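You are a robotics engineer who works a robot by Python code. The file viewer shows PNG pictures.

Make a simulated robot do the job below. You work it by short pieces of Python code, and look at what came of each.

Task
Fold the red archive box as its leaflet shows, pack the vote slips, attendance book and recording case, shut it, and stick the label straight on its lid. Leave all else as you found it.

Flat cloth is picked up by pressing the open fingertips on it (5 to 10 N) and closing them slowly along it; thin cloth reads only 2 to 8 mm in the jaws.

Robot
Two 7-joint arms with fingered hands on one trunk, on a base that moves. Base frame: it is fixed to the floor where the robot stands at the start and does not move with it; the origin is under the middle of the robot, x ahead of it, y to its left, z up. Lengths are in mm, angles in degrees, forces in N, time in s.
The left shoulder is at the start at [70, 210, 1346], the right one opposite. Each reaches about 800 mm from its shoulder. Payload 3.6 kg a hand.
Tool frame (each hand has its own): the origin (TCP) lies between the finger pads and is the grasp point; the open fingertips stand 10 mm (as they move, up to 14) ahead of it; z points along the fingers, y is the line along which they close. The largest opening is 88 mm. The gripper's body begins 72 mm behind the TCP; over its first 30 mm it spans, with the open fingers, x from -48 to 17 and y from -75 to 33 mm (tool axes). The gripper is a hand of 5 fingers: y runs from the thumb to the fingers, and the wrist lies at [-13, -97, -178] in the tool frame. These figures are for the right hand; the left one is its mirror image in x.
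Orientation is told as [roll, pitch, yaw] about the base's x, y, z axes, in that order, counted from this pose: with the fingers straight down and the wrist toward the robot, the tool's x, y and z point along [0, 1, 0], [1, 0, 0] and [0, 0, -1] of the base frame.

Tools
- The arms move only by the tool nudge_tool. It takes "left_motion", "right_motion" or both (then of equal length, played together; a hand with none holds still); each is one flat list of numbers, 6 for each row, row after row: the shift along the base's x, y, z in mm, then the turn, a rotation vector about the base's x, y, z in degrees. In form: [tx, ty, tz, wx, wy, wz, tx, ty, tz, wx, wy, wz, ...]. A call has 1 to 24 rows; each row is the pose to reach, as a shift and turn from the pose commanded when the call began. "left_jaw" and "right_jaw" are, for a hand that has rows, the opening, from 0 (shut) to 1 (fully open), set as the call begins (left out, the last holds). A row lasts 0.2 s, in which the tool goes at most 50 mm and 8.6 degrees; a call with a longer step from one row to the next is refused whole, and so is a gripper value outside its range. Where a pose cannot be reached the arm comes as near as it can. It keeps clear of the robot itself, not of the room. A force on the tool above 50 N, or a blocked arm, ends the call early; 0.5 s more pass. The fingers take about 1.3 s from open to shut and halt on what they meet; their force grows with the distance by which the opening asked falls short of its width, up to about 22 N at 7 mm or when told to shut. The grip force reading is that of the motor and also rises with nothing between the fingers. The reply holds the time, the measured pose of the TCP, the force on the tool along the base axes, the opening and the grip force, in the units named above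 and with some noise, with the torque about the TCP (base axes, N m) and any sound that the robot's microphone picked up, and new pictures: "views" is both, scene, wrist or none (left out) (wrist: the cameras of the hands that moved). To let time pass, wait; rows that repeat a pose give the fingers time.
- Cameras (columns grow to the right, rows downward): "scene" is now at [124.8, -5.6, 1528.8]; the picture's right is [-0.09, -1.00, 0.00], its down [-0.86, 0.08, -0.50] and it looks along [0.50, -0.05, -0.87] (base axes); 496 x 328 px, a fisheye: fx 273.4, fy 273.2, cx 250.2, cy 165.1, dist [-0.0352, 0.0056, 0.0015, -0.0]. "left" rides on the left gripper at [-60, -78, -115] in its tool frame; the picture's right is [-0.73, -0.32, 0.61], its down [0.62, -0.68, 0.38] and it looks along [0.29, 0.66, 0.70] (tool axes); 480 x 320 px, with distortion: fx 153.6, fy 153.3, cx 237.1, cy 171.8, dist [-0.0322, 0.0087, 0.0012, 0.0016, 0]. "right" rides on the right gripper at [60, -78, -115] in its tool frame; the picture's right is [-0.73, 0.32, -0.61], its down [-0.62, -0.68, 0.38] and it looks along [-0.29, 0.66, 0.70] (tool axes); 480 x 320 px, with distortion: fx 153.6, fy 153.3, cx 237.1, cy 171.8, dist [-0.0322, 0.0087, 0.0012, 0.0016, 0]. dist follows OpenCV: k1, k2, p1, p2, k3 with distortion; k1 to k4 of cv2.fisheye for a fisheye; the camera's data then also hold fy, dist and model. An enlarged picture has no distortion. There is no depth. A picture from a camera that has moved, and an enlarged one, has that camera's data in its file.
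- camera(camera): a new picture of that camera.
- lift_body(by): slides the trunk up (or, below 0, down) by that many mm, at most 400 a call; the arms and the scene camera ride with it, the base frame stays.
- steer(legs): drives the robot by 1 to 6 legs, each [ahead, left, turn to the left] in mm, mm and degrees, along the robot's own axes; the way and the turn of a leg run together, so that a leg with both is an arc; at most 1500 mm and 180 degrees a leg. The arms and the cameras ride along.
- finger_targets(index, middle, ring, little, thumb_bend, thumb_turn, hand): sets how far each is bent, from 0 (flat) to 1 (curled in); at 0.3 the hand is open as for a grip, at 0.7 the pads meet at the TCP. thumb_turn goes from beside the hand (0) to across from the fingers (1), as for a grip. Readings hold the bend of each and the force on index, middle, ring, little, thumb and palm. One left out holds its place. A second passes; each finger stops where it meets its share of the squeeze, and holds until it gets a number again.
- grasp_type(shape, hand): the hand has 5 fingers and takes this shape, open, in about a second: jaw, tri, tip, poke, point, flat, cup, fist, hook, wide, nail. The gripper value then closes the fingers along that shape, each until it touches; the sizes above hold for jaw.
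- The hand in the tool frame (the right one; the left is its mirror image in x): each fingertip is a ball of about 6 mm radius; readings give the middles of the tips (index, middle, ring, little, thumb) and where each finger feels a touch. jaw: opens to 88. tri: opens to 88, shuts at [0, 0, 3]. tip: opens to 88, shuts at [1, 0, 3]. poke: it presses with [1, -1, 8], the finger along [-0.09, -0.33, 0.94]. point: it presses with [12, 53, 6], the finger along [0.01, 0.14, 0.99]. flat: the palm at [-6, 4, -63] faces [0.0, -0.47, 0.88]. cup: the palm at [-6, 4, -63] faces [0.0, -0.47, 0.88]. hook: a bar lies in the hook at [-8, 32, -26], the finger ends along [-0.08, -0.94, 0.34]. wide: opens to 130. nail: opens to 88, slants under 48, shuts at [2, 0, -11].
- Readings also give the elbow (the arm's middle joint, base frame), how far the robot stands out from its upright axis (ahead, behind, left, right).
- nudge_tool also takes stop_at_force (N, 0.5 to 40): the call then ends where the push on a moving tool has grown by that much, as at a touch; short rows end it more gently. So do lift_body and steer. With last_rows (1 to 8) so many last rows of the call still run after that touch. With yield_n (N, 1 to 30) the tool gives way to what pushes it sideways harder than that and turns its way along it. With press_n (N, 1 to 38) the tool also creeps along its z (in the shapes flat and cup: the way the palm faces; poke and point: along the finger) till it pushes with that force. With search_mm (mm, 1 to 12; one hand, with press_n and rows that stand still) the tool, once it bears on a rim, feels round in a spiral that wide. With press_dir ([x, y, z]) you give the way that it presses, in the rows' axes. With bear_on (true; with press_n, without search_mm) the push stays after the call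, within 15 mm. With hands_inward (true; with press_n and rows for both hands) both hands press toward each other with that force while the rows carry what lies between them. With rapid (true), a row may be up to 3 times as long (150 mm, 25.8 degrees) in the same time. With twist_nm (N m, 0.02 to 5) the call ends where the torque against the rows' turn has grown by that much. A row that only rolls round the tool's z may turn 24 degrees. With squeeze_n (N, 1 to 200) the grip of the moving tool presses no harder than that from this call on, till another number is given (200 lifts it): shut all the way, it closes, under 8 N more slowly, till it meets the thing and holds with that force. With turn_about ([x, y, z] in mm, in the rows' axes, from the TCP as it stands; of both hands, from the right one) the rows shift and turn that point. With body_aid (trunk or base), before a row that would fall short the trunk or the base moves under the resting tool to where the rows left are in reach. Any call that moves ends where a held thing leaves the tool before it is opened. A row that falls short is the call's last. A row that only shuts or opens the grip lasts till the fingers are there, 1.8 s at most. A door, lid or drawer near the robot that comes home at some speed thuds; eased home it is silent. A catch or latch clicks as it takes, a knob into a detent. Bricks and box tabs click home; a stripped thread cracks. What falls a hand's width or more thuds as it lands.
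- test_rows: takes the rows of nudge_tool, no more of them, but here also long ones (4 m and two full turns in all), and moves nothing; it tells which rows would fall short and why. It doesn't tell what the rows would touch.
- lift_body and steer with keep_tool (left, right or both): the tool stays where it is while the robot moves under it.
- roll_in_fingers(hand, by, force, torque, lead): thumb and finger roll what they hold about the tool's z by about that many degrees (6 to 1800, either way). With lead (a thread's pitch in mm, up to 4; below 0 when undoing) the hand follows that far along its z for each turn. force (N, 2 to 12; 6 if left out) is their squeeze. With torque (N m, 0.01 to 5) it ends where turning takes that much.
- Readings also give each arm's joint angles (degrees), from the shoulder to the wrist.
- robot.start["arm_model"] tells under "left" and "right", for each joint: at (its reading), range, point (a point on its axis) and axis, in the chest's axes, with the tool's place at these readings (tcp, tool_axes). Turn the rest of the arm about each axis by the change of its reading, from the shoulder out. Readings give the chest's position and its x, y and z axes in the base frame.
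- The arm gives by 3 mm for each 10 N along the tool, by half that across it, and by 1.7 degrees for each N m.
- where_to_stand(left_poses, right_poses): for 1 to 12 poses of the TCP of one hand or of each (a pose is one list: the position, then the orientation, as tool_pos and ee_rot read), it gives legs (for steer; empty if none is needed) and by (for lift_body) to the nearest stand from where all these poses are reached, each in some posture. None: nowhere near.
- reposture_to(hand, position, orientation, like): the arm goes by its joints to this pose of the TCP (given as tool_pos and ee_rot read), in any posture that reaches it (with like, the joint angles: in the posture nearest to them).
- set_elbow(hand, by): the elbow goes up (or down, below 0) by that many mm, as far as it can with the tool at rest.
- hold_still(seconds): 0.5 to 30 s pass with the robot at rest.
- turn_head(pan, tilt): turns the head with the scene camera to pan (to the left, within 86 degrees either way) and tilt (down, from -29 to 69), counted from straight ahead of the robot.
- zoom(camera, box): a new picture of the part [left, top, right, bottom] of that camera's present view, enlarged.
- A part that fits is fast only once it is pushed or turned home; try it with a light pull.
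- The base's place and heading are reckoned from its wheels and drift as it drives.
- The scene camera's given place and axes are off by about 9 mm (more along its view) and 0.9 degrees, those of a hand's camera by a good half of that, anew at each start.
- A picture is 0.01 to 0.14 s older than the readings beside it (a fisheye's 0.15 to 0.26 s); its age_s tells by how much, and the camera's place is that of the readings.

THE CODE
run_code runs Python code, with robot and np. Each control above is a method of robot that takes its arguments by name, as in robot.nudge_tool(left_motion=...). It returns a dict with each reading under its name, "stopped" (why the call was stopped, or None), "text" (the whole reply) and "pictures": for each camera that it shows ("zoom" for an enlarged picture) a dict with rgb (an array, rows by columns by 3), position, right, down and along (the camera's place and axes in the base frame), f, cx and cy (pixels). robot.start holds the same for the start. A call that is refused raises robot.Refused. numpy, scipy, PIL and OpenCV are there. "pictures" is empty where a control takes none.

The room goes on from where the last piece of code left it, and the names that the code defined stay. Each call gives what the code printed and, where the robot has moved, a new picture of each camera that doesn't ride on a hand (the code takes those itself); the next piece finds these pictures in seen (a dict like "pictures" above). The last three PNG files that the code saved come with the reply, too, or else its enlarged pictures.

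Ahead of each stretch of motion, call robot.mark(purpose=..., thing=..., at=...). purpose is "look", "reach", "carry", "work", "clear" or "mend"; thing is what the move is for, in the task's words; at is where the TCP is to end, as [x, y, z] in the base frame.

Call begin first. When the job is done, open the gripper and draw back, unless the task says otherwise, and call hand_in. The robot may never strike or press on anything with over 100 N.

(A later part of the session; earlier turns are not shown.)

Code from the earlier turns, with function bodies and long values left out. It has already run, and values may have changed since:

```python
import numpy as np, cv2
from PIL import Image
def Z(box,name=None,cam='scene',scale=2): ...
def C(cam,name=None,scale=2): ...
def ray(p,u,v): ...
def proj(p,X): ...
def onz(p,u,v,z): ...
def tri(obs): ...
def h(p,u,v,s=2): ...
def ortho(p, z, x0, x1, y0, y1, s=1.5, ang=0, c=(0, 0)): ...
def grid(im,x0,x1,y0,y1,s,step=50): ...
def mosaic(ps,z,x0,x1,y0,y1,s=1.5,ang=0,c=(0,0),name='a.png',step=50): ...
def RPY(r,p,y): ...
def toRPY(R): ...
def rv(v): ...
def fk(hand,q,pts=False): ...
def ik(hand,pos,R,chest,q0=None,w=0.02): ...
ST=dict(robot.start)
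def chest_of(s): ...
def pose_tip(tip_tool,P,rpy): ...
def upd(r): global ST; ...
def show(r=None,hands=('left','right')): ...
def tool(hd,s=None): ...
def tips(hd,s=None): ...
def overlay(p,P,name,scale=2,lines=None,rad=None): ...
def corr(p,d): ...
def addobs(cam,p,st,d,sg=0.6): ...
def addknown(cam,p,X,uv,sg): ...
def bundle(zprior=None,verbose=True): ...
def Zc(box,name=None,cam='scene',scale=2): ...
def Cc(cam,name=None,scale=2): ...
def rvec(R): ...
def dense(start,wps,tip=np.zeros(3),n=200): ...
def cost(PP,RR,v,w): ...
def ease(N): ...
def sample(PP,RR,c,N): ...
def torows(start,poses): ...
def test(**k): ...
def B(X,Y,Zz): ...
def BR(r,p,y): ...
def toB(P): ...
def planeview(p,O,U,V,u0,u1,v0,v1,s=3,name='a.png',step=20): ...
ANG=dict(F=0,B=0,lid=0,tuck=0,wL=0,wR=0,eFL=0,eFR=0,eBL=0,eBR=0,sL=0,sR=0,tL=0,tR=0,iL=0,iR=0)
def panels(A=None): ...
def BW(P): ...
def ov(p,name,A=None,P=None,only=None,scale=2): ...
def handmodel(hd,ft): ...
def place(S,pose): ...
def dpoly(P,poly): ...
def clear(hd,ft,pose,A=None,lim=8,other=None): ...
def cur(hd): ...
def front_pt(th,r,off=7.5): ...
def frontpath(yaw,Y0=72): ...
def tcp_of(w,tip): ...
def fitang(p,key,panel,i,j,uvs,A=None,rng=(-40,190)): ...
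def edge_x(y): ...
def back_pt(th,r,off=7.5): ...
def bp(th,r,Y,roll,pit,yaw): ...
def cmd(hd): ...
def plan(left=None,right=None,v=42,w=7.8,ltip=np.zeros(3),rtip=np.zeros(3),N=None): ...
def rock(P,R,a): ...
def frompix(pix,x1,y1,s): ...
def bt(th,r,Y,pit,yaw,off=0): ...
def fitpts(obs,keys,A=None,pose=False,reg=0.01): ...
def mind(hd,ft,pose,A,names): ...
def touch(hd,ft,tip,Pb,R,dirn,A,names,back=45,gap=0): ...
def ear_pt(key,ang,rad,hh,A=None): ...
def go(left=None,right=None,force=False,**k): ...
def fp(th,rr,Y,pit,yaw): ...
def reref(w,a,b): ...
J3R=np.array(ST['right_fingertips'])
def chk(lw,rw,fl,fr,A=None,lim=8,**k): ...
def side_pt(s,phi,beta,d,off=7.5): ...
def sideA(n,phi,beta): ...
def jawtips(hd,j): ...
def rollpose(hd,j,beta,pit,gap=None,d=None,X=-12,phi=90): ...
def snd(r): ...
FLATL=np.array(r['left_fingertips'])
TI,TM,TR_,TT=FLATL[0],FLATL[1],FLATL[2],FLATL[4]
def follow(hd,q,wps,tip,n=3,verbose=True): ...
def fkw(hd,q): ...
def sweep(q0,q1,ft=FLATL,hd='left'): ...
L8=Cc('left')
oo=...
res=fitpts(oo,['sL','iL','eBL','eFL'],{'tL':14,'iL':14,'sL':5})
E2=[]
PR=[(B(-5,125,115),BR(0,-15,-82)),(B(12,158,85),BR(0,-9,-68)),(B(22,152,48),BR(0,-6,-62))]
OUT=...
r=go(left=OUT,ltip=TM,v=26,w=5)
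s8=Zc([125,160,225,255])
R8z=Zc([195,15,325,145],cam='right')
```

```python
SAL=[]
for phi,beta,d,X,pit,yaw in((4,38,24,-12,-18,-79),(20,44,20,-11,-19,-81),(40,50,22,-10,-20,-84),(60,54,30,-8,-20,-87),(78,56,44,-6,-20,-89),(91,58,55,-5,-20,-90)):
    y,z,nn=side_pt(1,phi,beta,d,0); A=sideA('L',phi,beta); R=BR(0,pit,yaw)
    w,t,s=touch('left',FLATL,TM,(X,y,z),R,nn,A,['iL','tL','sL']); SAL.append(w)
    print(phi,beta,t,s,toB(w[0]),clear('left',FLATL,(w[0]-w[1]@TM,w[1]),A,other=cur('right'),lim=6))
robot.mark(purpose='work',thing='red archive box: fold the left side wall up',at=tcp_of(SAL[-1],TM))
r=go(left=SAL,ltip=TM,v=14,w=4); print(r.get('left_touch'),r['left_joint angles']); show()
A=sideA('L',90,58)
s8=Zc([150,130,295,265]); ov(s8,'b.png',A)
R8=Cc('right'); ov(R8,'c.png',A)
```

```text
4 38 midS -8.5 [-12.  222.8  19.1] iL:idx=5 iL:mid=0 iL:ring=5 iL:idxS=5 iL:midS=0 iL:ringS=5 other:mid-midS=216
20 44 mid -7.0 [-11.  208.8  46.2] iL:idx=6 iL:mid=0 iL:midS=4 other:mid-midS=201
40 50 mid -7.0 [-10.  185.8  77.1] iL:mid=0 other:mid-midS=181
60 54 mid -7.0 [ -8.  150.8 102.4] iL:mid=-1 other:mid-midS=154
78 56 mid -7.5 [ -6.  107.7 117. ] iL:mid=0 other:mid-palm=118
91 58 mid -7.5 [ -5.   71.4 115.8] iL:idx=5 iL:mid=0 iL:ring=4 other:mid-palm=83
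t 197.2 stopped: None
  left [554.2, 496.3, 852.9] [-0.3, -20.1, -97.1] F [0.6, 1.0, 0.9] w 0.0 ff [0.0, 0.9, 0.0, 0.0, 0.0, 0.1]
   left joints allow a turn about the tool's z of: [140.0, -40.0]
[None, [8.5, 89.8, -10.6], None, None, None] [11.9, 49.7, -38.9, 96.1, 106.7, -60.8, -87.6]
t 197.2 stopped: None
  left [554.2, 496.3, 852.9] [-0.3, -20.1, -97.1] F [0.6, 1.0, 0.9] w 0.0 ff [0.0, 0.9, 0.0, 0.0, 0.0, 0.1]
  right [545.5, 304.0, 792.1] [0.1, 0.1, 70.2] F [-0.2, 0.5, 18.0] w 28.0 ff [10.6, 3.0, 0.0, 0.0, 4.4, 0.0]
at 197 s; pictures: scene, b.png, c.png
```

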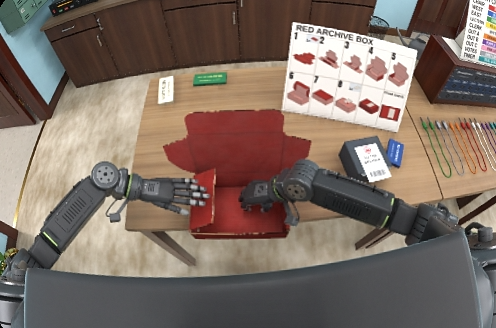

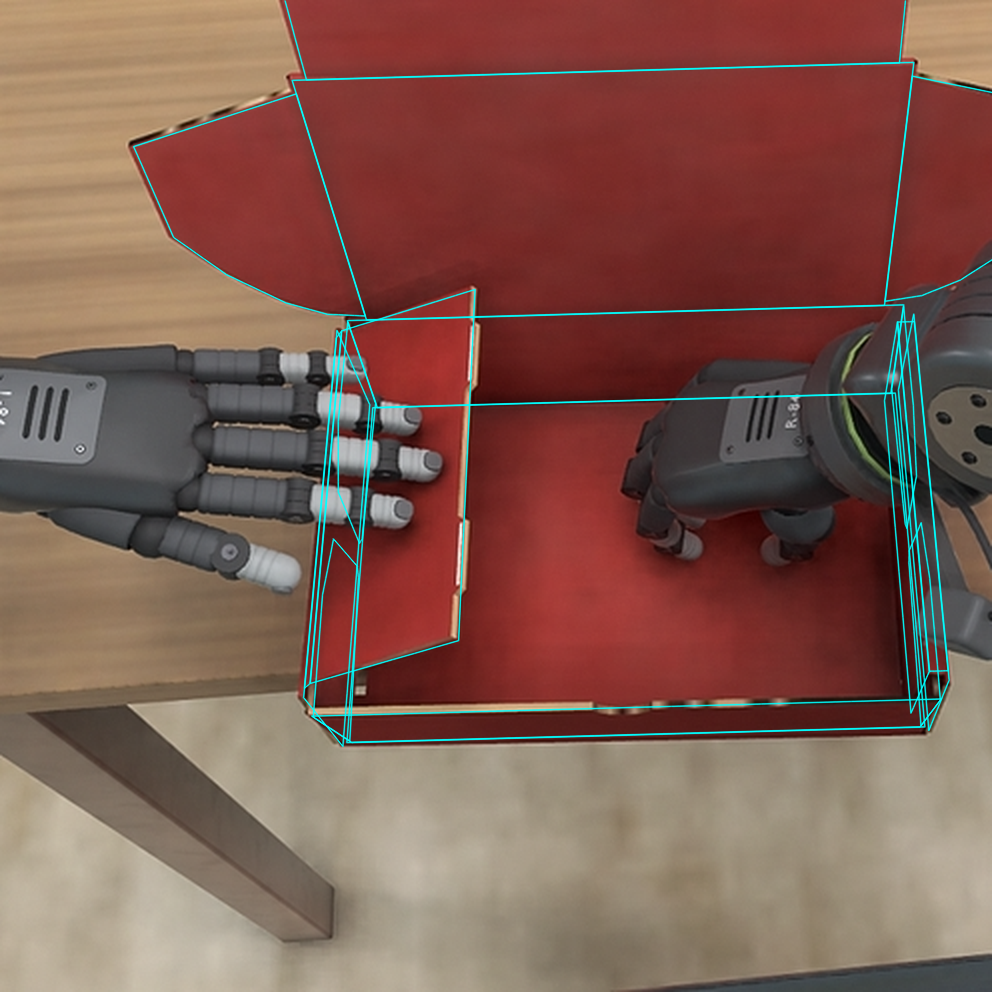

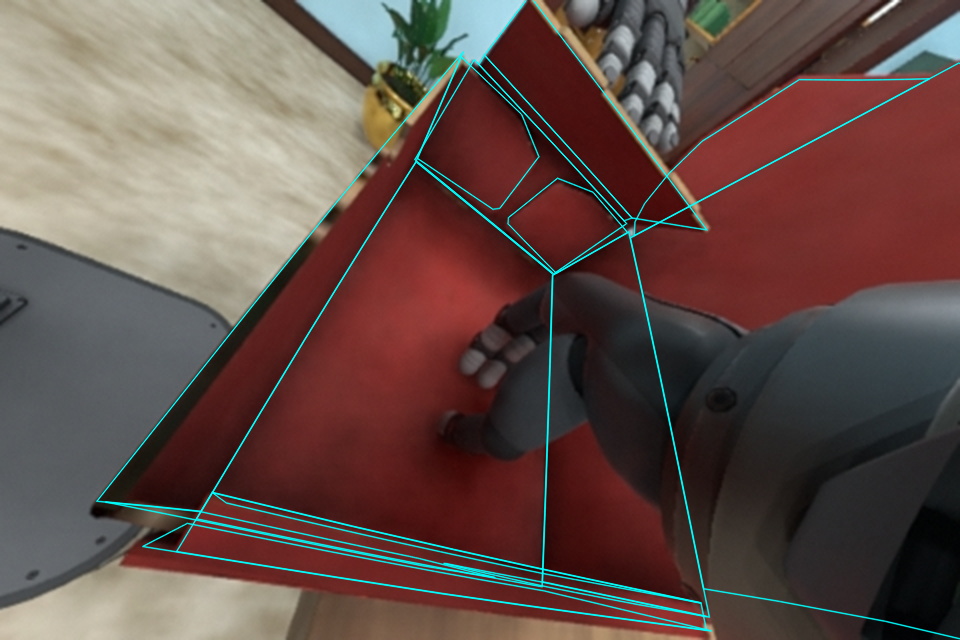

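```python
S1=[rollpose('left',0.72,b,p,d=d) for b,p,d in((66,-25,42),(82,-24,48))]+[rollpose('left',0.72,100,-23,gap=5)]
S2=[rollpose('left',0.56,114,-18,gap=2),rollpose('left',0.56,130,-12,gap=5)]
robot.mark(purpose='work',thing='red archive box: roll the left inner wall over and down',at=B(-10,108,17).tolist())
r=upd(robot.grasp_type(shape='jaw',hand='left')); show(r,('left',)); print(toB(tool('left')[0]),toB(tips('left'))[[1,4]])
r=go(left=S1,v=12,w=4,left_jaw=0.72); print(r.get('left_touch'),toB(tips('left'))[[1,4]])
r=go(left=S2,v=9,w=4,left_jaw=0.56); print(r.get('left_touch'),toB(tips('left'))[[1,4]])
A=sideA('L',90,130)
s8=Zc([170,160,270,250]); ov(s8,'b.png',A)
R8=Cc('right'); ov(R8,'c.png',A)
```

```text
j0.72 b66 d42 TCP [-12.  116.3  91.6] mid [ -3.   80.4 104.8] thb [-12.  149.9  73.2] iL:idx=0 iL:mid=0 iL:ring=3 other:mid-palm=88
j0.72 b82 d48 TCP [-12.  104.6  81.8] mid [-3.  68.4 94.4] thb [-12.  138.5  64. ] iL:idx=0 iL:mid=0 iL:ring=3 other:mid-palm=74
j0.72 b100 d50.5 TCP [-12.   99.5  66.1] mid [-3.  63.1 78.1] thb [-12.  133.7  48.9] iL:idx=0 iL:mid=0 iL:ring=2 other:ring-midS=65
j0.56 b114 d43.5 TCP [-12.  101.4  61.4] mid [-3.  70.8 68. ] thb [-12.  130.3  49.4] sL:thb=2 iL:idx=-1 iL:mid=0 iL:ring=2 other:ringS-midS=67
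j0.56 b130 d47.0 TCP [-12.  103.5  50.1] mid [-3.  72.3 53.5] thb [-12.  133.4  41.2] iL:idx=-1 iL:mid=0 iL:ring=2 other:ringS-midS=61
t 198.1 stopped: None
  left [554.9, 496.1, 853.9] [-0.2, -20.3, -97.2] F [0.3, -0.5, 3.6] w 83.8 ff [0.5, 2.7, 0.0, 0.1, 0.0, 0.1]
[-12.1 149.1  73.7] [[ -2.4  93.2  92.5]
 [-19.2 189.7  56. ]]
t 200.6 stopped: None
  left [548.6, 441.7, 849.6] [-0.1, -23.1, -97.6] F [-0.5, 0.3, 2.3] w 63.7 ff [0.3, 1.2, 0.0, 0.1, 0.1, 0.1]
   left joints allow a turn about the tool's z of: [200.0, -40.0]
[[-4.2, 35.5, 8.1], [9.0, 39.2, 9.2], None, None, None] [[ -2.7  57.5  81.7]
 [-11.6 129.1  51.5]]
t 202.0 stopped: None
  left [548.7, 449.1, 831.5] [0.2, -11.9, -97.7] F [0.1, -1.7, 1.3] w 44.1 ff [2.6, 0.7, 0.1, 0.0, 2.7, 0.0]
   left joints allow a turn about the tool's z of: [200.0, -130.0]
[[-4.9, 25.4, 6.1], [9.0, 26.2, 7.7], None, None, [-0.2, -22.7, 2.3]] [[ -2.9  71.5  54.9]
 [-12.1 126.8  43.8]]
at 202 s; pictures: scene, b.png, c.png
```

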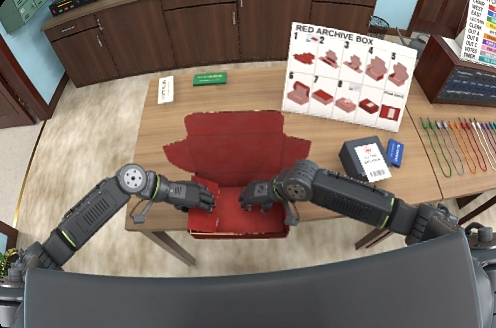

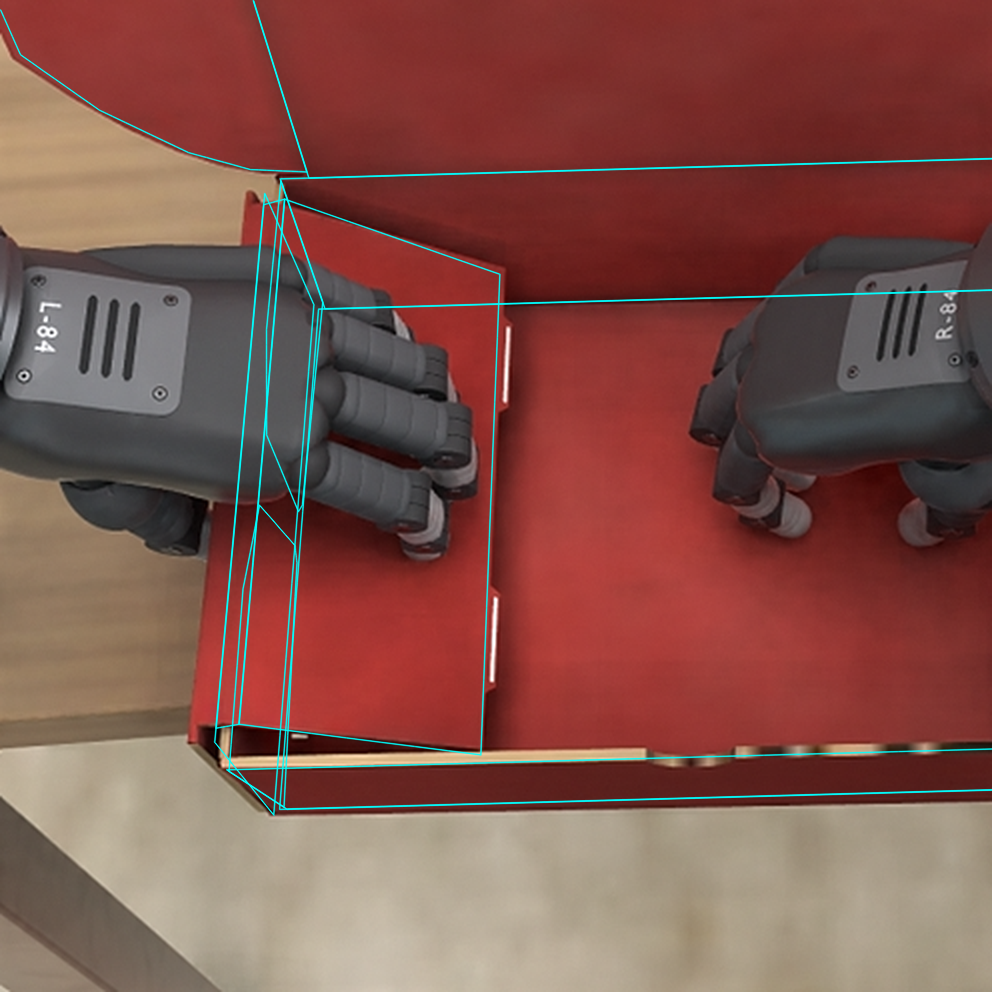

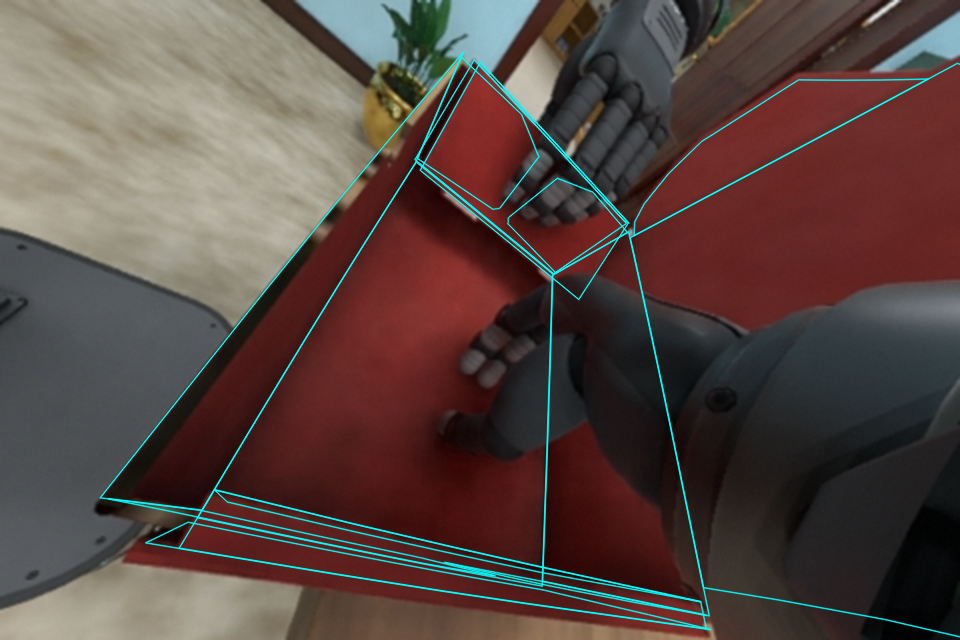

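```python
import inspect
p=Cc('scene','s.png'); pl=Cc('left','l.png'); pr=Cc('right','r.png')
print(ANG)
```

```text
{'F': 83.5, 'B': 84.5, 'lid': -1.4, 'tuck': -3.6, 'wL': 2.9, 'wR': -0.9, 'eFL': 90, 'eFR': 90, 'eBL': 90, 'eBR': 90, 'sL': 0.8, 'sR': 90, 'tL': 14, 'tR': 90, 'iL': 21.3, 'iR': 90}
at 202 s; pictures: s.png, l.png, r.png
```

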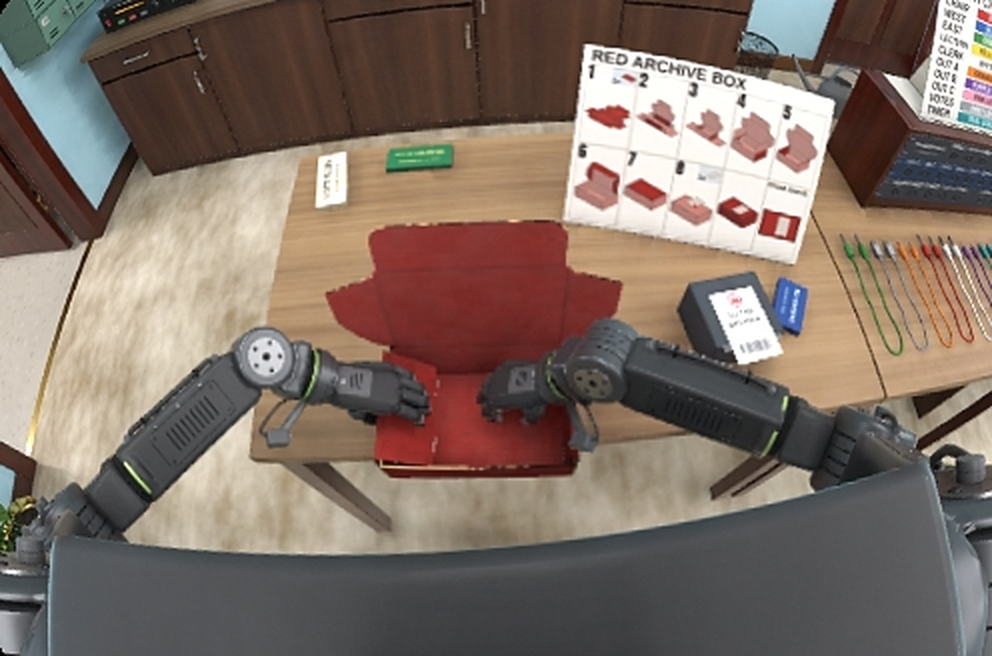

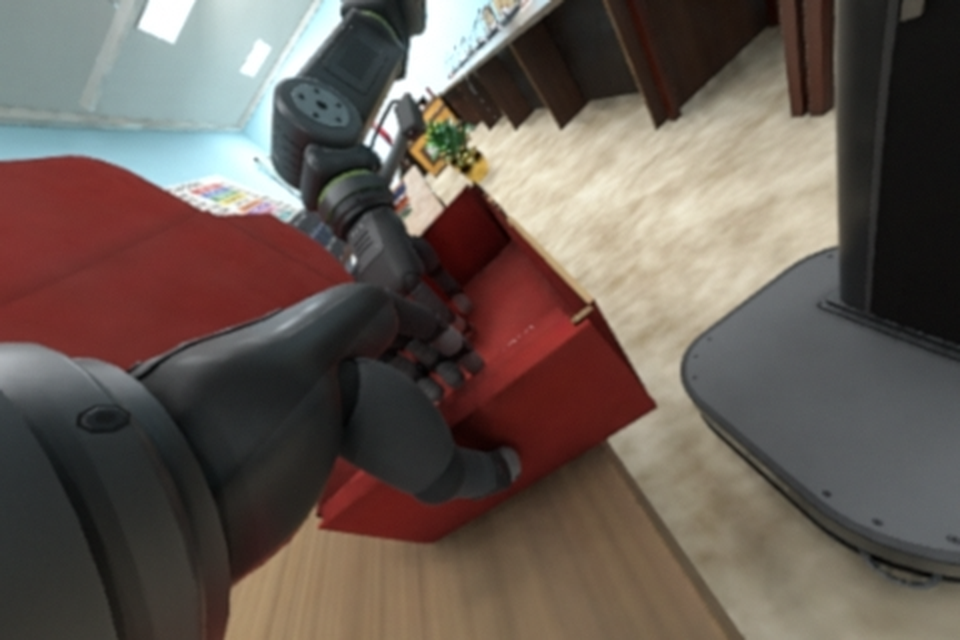

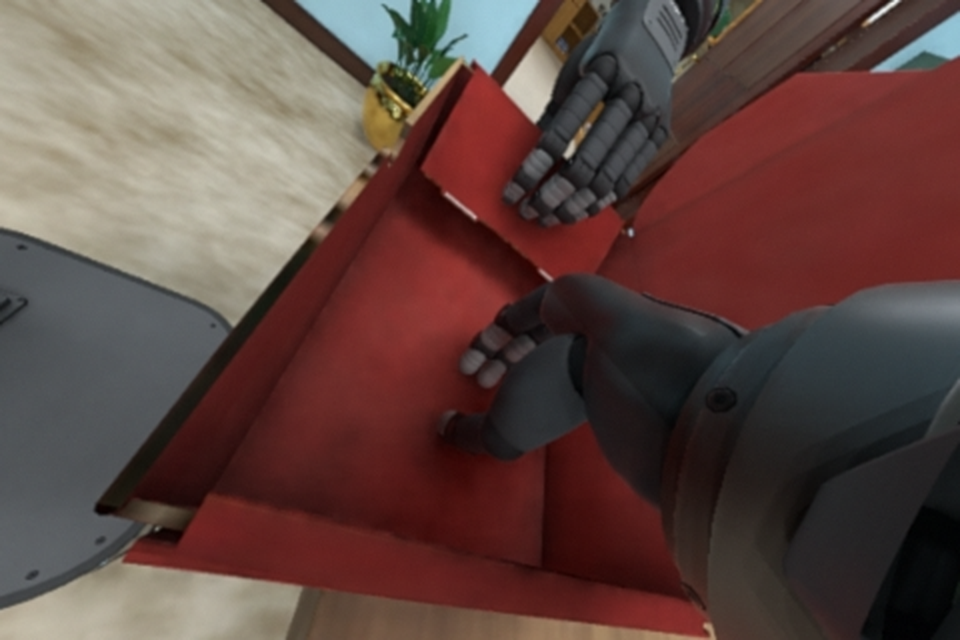

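```python
lw=[(B(-11,105,36),BR(0,-6,-90)),(B(-10,108,17),BR(0,0,-90))]
chk(lw,None,jawtips('left',0.42),None,A=sideA('L',90,160),lim=3,v=12,w=4)
robot.mark(purpose='work',thing='left inner side wall of the red archive box',at=B(-10,108,17).round().tolist())
r=go(left=lw,left_jaw=0.42,v=9,w=3)
print(toB(tool('left')[0]),toB(tips('left')).round(1),snd(r))
pl=Cc('left','l.png'); pr=Cc('right','r.png')
```

```text
Traceback (most recent call last):
  File "code94", line 2, in <module>
    chk(lw,None,jawtips('left',0.42),None,A=sideA('L',90,160),lim=3,v=12,w=4)
    ~~~^^^^^^^^^^^^^^^^^^^^^^^^^^^^^^^^^^^^^^^^^^^^^^^^^^^^^^^^^^^^^^^^^^^^^^
  File "code57", line 12, in chk
    print(i,('L '+clear('left',fl,L,A,lim=lim,other=place(handmodel('right',fr),R))) if lw else '','| R',clear('right',fr,R,A,lim=lim,other=None if lw else cur('left')) if rw else '')
                                                          ~~~~~~~~~^^^^^^^^^^^^
  File "code28", line 33, in handmodel
    m=MCP[i]; t=ft[i]; d=t-m; D=np.linalg.norm(d); u=d/D; n=np.array([0,u[2],-u[1]]); n/=np.linalg.norm(n)
                ~~^^^
IndexError: too many indices for array: array is 0-dimensional, but 1 were indexed
at 202 s; pictures: none, as the robot has not moved
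```

```python
chk(lw,None,jawtips('left',0.42),ST['right_fingertips'],A=sideA('L',90,160),lim=3,v=12,w=4)
robot.mark(purpose='work',thing='left inner side wall of the red archive box',at=B(-10,108,17).round().tolist())
r=go(left=lw,left_jaw=0.42,v=9,w=3)
print(toB(tool('left')[0]),toB(tips('left')).round(1),snd(r))
pl=Cc('left','l.png'); pr=Cc('right','r.png')
```

```text
0 L eFL:thb=2 sL:thb=-1 other:ringS-midS=62 | R 
1 L sL:thb=1 other:ringS-midS=61 | R 
2 L sL:thb=3 other:ringS-midS=58 | R 
3 L sL:thbS=-1 tL:thbS=-1 iL:idx=0 iL:mid=1 iL:ring=2 other:ringS-midS=55 | R 
4 L sL:thbS=-4 tL:thbS=-4 iL:idx=-2 iL:mid=-1 iL:ring=0 iL:thbS=1 other:ringS-midS=54 | R 
t 204.4 stopped: stopped in row 6 (left hand): the held thing left the tool; the commanded pose is now the measured one
  left [550.6, 456.0, 794.8] [-0.1, -0.1, -97.7] F [-0.2, -0.4, 0.1] w 36.4 ff [0.1, 0.9, 0.2, 0.0, 0.2, 0.0]
   left joints allow a turn about the tool's z of: [180.0, -130.0] | stopped in row 6 (left hand): the held thing left the tool; the commanded pose is now the measured one
[-11.1 108.8  14.6] [[-16.2  82.3  12.2]
 [ -2.1  83.5  10.8]
 [ 12.   84.9  14.6]
 [ 25.   82.3  24.4]
 [-10.4 133.2  11.7]] ['stopped in row 6 (left hand): the held thing left the tool; the commanded pose is now the measured one']
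at 204 s; pictures: scene, l.png, r.png
```

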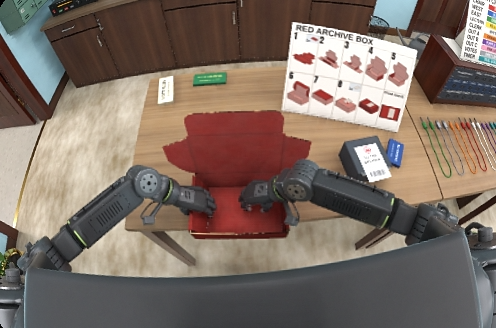

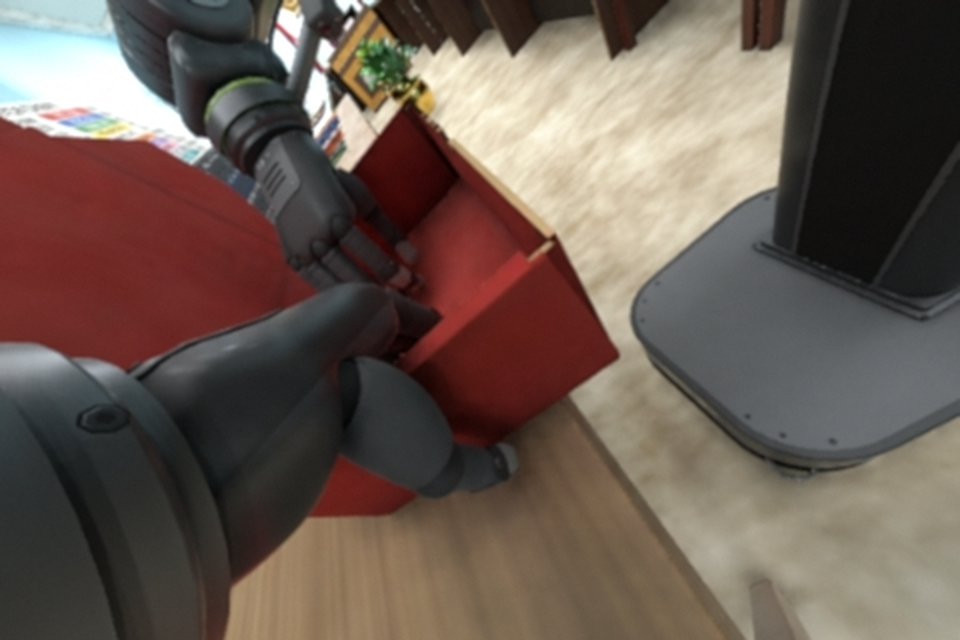

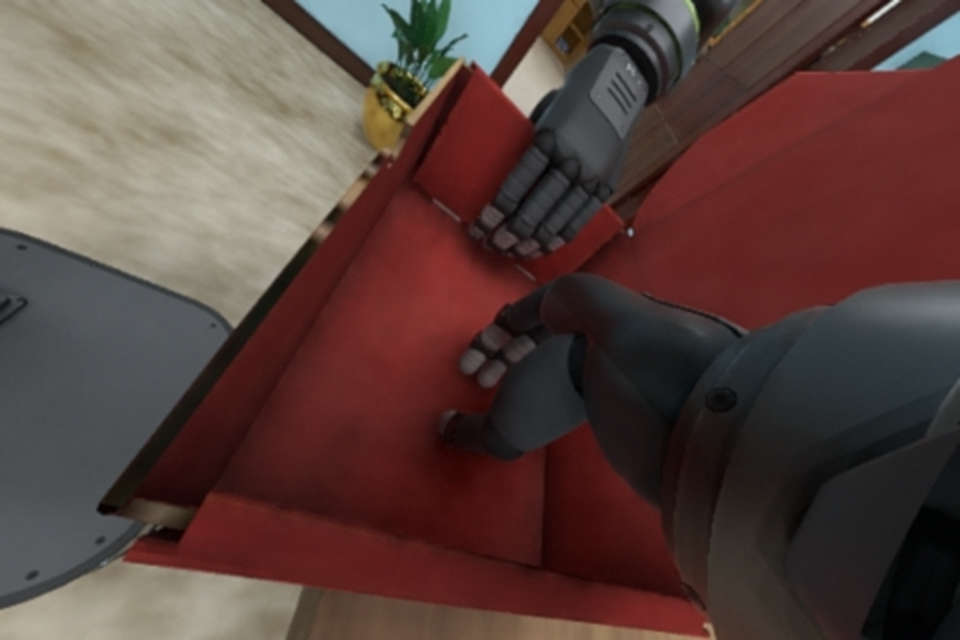

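```python
robot.mark(purpose='work',thing='left inner side wall of the red archive box',at=B(-10,118,17).round().tolist())
r=go(left=[(B(-10,118,17),BR(0,0,-90))],left_jaw=0.0,squeeze_n=200,N=6,hold=9)
print(toB(tool('left')[0]),toB(tips('left')).round(1),snd(r), r.get('left_touch'))
pl=Cc('left','l.png'); pr=Cc('right','r.png')
```

```text
t 207.5 stopped: None
  left [552.7, 467.6, 796.8] [-0.2, 0.0, -97.8] F [0.3, 2.4, -1.0] w 11.1 ff [8.0, 3.2, 1.3, 1.4, 16.4, 0.1]
   left joints allow a turn about the tool's z of: [180.0, -140.0]
[-10.6 120.5  16.6] [[-15.3 108.6  13.1]
 [ -1.2 107.4  13.8]
 [ 12.3 107.   17.5]
 [ 24.2 107.3  26.5]
 [-10.9 124.7  15.5]] [] [[-5.3, 9.5, 3.2], [8.4, 8.2, 2.9], [22.4, 8.8, -1.7], [34.8, 9.6, -10.4], [0.4, -0.3, 0.9]]
at 208 s; pictures: scene, l.png, r.png
```

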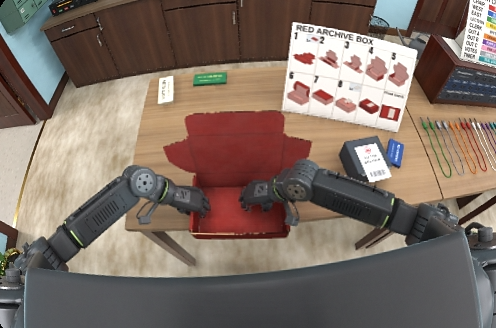

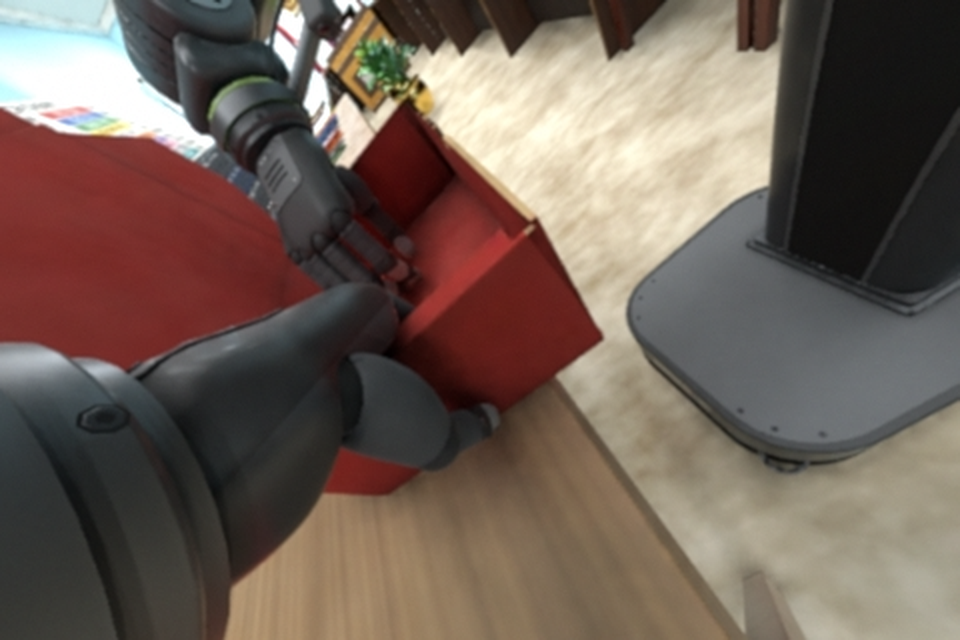

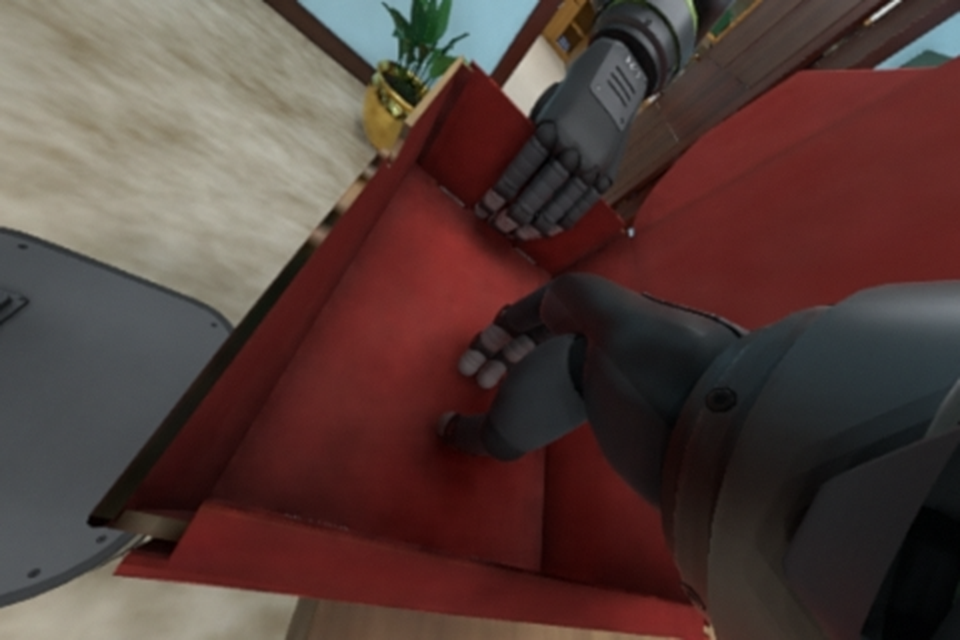

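```python
robot.mark(purpose='work',thing='left inner side wall of the red archive box',at=B(-10,119,13).round().tolist())
T,R=tool('left'); tb=toB(T)
r=go(left=[(B(tb[0],tb[1]-0.5,tb[2]),BR(0,-5,-90))],press_n=11,N=3,hold=3)
print(toB(tool('left')[0]),toB(tips('left')).round(1),snd(r), r.get('left_touch'))
pl=Cc('left','l.png'); pr=Cc('right','r.png')
```

```text
t 208.9 stopped: None
  left [551.6, 466.6, 793.7] [0.2, -4.4, -97.8] F [-3.9, 2.9, 11.8] w 11.1 ff [8.0, 3.5, 1.1, 3.0, 20.7, 2.8]
   left joints allow a turn about the tool's z of: [180.0, -130.0]
[-11.5 119.4  13.5] [[-17.  108.3  11.3]
 [ -2.5 107.3  13.3]
 [ 11.3 106.   15.6]
 [ 24.5 107.8  24.7]
 [-11.7 124.7  11.6]] [] [[-5.0, 8.2, 2.3], [8.9, 8.3, 0.9], [23.0, 7.6, -0.9], [40.7, 12.2, -60.2], [0.1, -1.3, 0.9]]
at 209 s; pictures: scene, l.png, r.png
```

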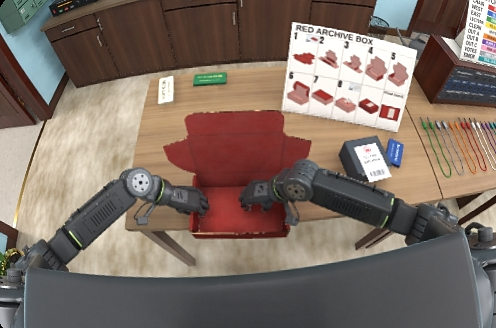

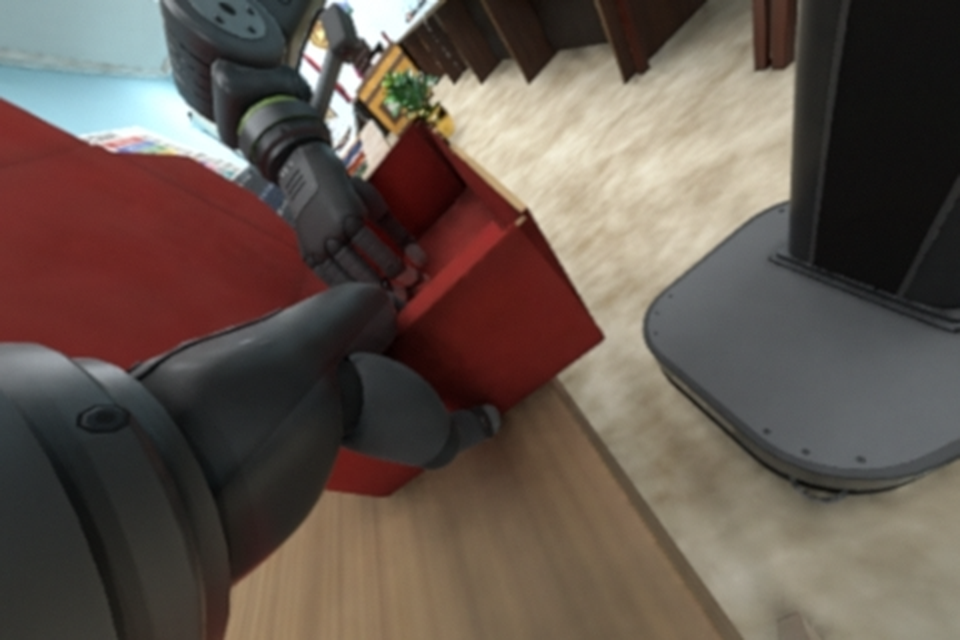

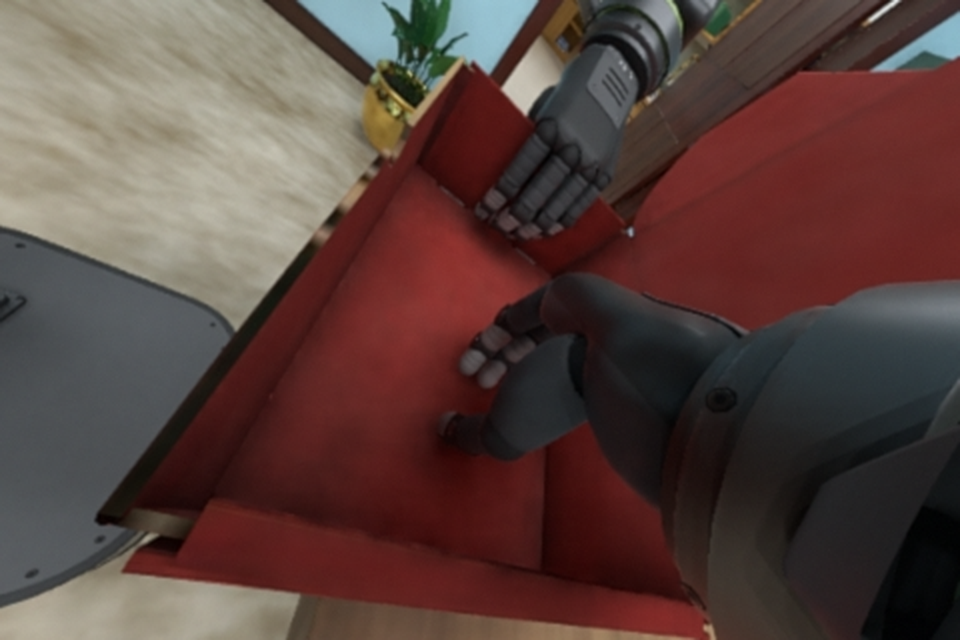

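```python
robot.mark(purpose='work',thing='left inner side wall of the red archive box',at=B(-11,119,11).round().tolist())
r=upd(robot.nudge_tool(left_motion=[0]*6*5,left_jaw=0.3,press_n=12)); show(r,('left',)); print(snd(r))
print(toB(tool('left')[0]),toB(tips('left')).round(1), r.get('left_touch'))
if 'click' not in r['text']:
    r=upd(robot.nudge_tool(left_motion=[0]*6*7,press_n=30)); show(r,('left',)); print(snd(r))
    print(toB(tool('left')[0]),toB(tips('left')).round(1), r.get('left_touch'))
pl=Cc('left','l.png'); pr=Cc('right','r.png')
```

```text
t 210.9 stopped: None
  left [553.9, 465.1, 791.1] [0.5, -4.8, -97.5] F [-1.9, -2.0, 10.0] w 28.7 ff [0.0, 0.0, 0.1, 0.0, 0.0, 10.0]
['heard: click, click']
[ -9.1 118.2  10.9] [[-14.4  98.8   9.8]
 [  0.5  99.6   9.5]
 [ 13.7  99.2  12.8]
 [ 26.3  98.4  23.1]
 [ -9.3 137.8   7.2]] None
at 211 s; pictures: scene, l.png, r.png
```

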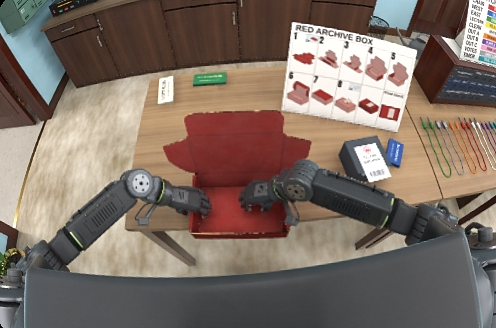

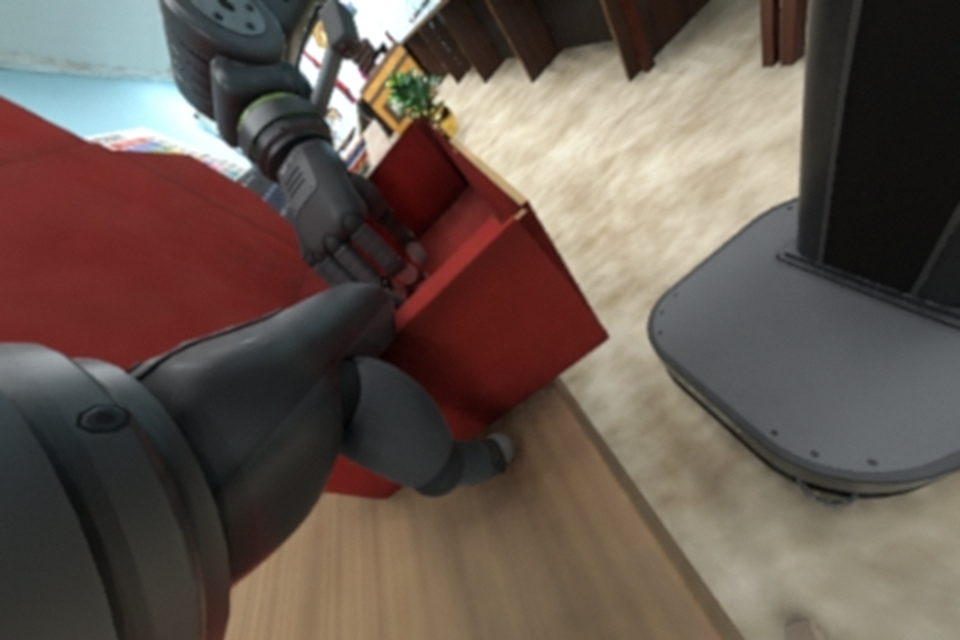

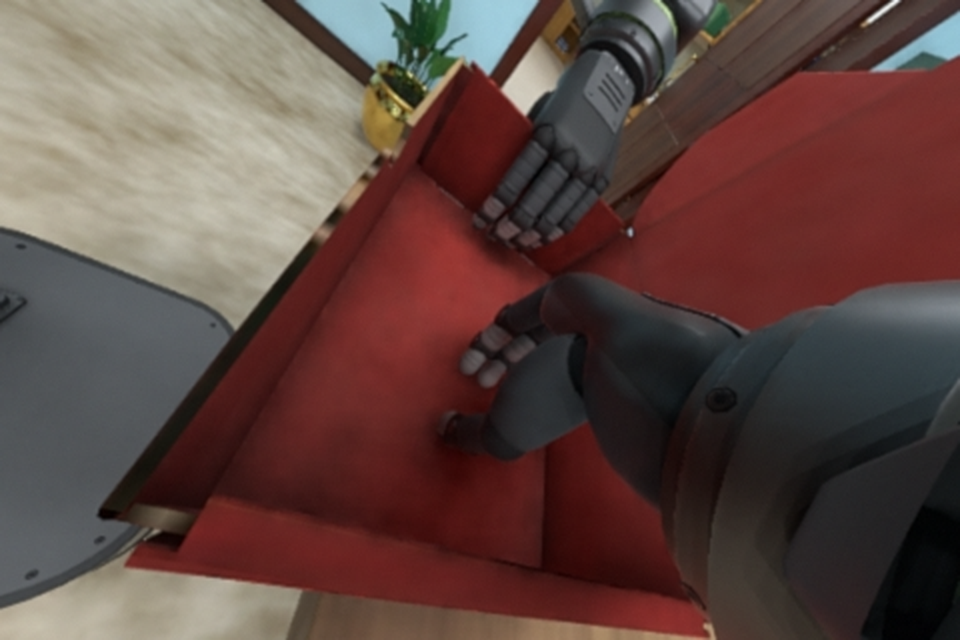

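```python
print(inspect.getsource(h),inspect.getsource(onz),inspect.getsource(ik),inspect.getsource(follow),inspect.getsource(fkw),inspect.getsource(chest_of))
z1=Zc([310,0,480,280],'z1.png','left')
g=(np.clip(pl['rgb']/255.,0,1)**0.5*255).astype(np.uint8); Image.fromarray(g).resize((960,640),Image.LANCZOS).save('l.png')
print(pl['position'],pr['position'])
print(robot.start['arm_model']['left'])
```

```text
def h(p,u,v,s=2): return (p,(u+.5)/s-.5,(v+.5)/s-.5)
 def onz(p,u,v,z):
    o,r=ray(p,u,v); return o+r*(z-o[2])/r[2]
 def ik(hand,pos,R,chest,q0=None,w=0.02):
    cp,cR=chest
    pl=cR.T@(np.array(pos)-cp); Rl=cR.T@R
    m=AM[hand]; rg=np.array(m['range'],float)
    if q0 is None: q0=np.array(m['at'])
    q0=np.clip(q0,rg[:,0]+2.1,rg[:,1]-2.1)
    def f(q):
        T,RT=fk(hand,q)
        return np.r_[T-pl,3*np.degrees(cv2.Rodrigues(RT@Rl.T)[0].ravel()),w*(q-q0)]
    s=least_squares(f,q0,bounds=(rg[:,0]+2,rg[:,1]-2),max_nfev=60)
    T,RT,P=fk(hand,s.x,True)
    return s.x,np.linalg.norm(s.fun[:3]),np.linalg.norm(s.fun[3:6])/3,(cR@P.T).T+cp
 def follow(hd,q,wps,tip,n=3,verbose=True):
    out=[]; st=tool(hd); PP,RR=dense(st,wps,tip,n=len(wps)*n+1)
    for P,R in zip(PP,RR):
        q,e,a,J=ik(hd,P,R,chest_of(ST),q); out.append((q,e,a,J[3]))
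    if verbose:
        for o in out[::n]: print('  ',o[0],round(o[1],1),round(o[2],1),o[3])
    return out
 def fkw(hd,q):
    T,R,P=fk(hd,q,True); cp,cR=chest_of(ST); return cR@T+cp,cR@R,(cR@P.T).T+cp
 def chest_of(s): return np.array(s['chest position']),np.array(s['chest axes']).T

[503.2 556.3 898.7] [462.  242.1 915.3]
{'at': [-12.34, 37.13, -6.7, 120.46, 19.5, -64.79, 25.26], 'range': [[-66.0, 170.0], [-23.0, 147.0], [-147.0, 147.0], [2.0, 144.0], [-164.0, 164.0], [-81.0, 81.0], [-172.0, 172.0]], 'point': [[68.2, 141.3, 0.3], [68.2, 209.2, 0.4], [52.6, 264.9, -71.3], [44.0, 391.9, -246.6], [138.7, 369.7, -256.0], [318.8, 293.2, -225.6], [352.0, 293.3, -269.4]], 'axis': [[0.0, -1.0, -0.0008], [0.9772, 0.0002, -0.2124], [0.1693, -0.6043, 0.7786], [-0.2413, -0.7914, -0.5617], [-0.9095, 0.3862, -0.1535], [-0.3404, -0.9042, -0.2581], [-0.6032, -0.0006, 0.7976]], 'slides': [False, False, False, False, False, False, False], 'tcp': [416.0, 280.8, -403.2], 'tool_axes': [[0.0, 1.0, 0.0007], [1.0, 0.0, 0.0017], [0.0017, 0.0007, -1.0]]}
at 211 s; pictures: z1.png, l.png
```

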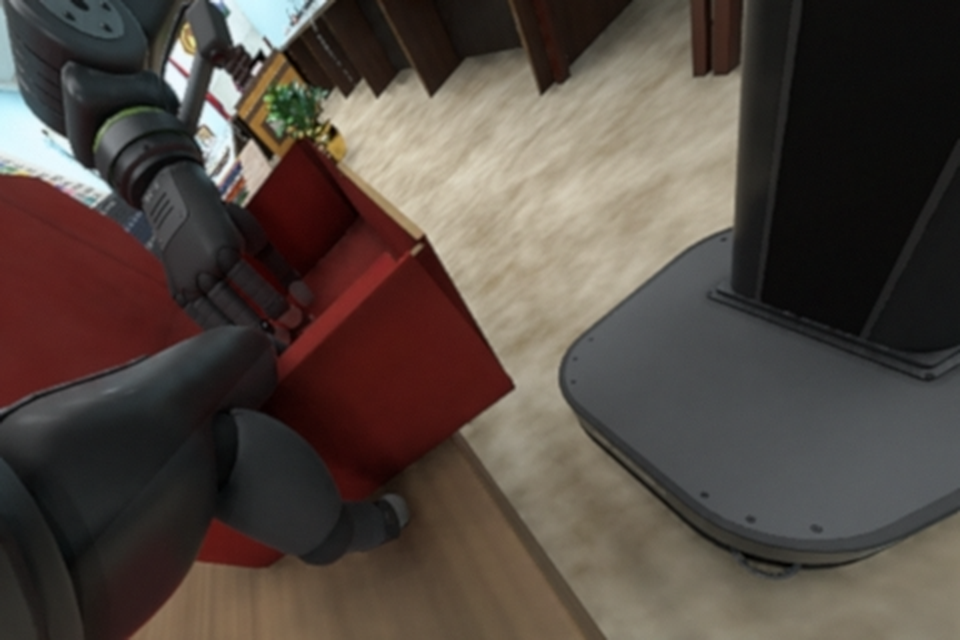

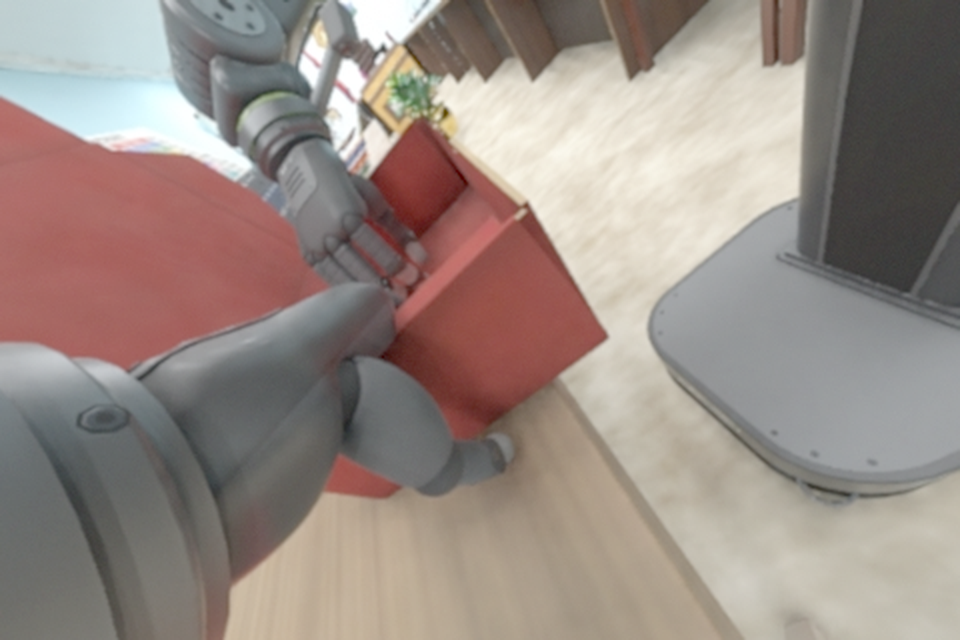

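```python
rx,ry,rh=ST['robot x, y, heading']; Rr=rv([0,0,rh])
def toRob(P): return (np.array(P)-[rx,ry,0])@Rr
pts={'FL1':(704,494),'FL2':(750,519),'FL3':(816,528),'FR1':(573,381),'FR2':(575,358),'FR3':(590,340),'BR':(722,240),'fl_a':(709,294),'fl_b':(928,377),'col_a':(733,285),'col_b':(762,300),'col_c':(863,340),'edge':(640,470)}
for H in (150,200,250,300):
    print(H,{k:toRob(onz(*h(z1,*v),H))[:2].round().tolist() for k,v in pts.items()})
z2=Zc([0,80,200,320],'z2.png','right')
```

```text
150 {'FL1': [176.0, 81.0], 'FL2': [164.0, 134.0], 'FL3': [122.0, 175.0], 'FR1': [163.0, -211.0], 'FR2': [122.0, -253.0], 'FR3': [72.0, -265.0], 'BR': [-220.0, -255.0], 'fl_a': [-113.0, -180.0], 'fl_b': [-112.0, 98.0], 'col_a': [-144.0, -166.0], 'col_b': [-135.0, -111.0], 'col_c': [-129.0, 23.0], 'edge': [212.0, 4.0]}
200 {'FL1': [185.0, 90.0], 'FL2': [174.0, 140.0], 'FL3': [134.0, 178.0], 'FR1': [173.0, -182.0], 'FR2': [134.0, -221.0], 'FR3': [88.0, -232.0], 'BR': [-185.0, -223.0], 'fl_a': [-85.0, -153.0], 'fl_b': [-84.0, 106.0], 'col_a': [-113.0, -140.0], 'col_b': [-105.0, -89.0], 'col_c': [-100.0, 36.0], 'edge': [218.0, 19.0]}
250 {'FL1': [194.0, 100.0], 'FL2': [183.0, 146.0], 'FL3': [147.0, 181.0], 'FR1': [183.0, -153.0], 'FR2': [147.0, -190.0], 'FR3': [104.0, -200.0], 'BR': [-149.0, -191.0], 'fl_a': [-56.0, -127.0], 'fl_b': [-56.0, 115.0], 'col_a': [-83.0, -114.0], 'col_b': [-76.0, -67.0], 'col_c': [-70.0, 49.0], 'edge': [225.0, 33.0]}
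300 {'FL1': [203.0, 109.0], 'FL2': [193.0, 151.0], 'FL3': [160.0, 184.0], 'FR1': [192.0, -125.0], 'FR2': [159.0, -158.0], 'FR3': [120.0, -168.0], 'BR': [-114.0, -160.0], 'fl_a': [-28.0, -100.0], 'fl_b': [-28.0, 123.0], 'col_a': [-53.0, -88.0], 'col_b': [-46.0, -45.0], 'col_c': [-41.0, 62.0], 'edge': [232.0, 47.0]}
at 211 s; pictures: z2.png
```

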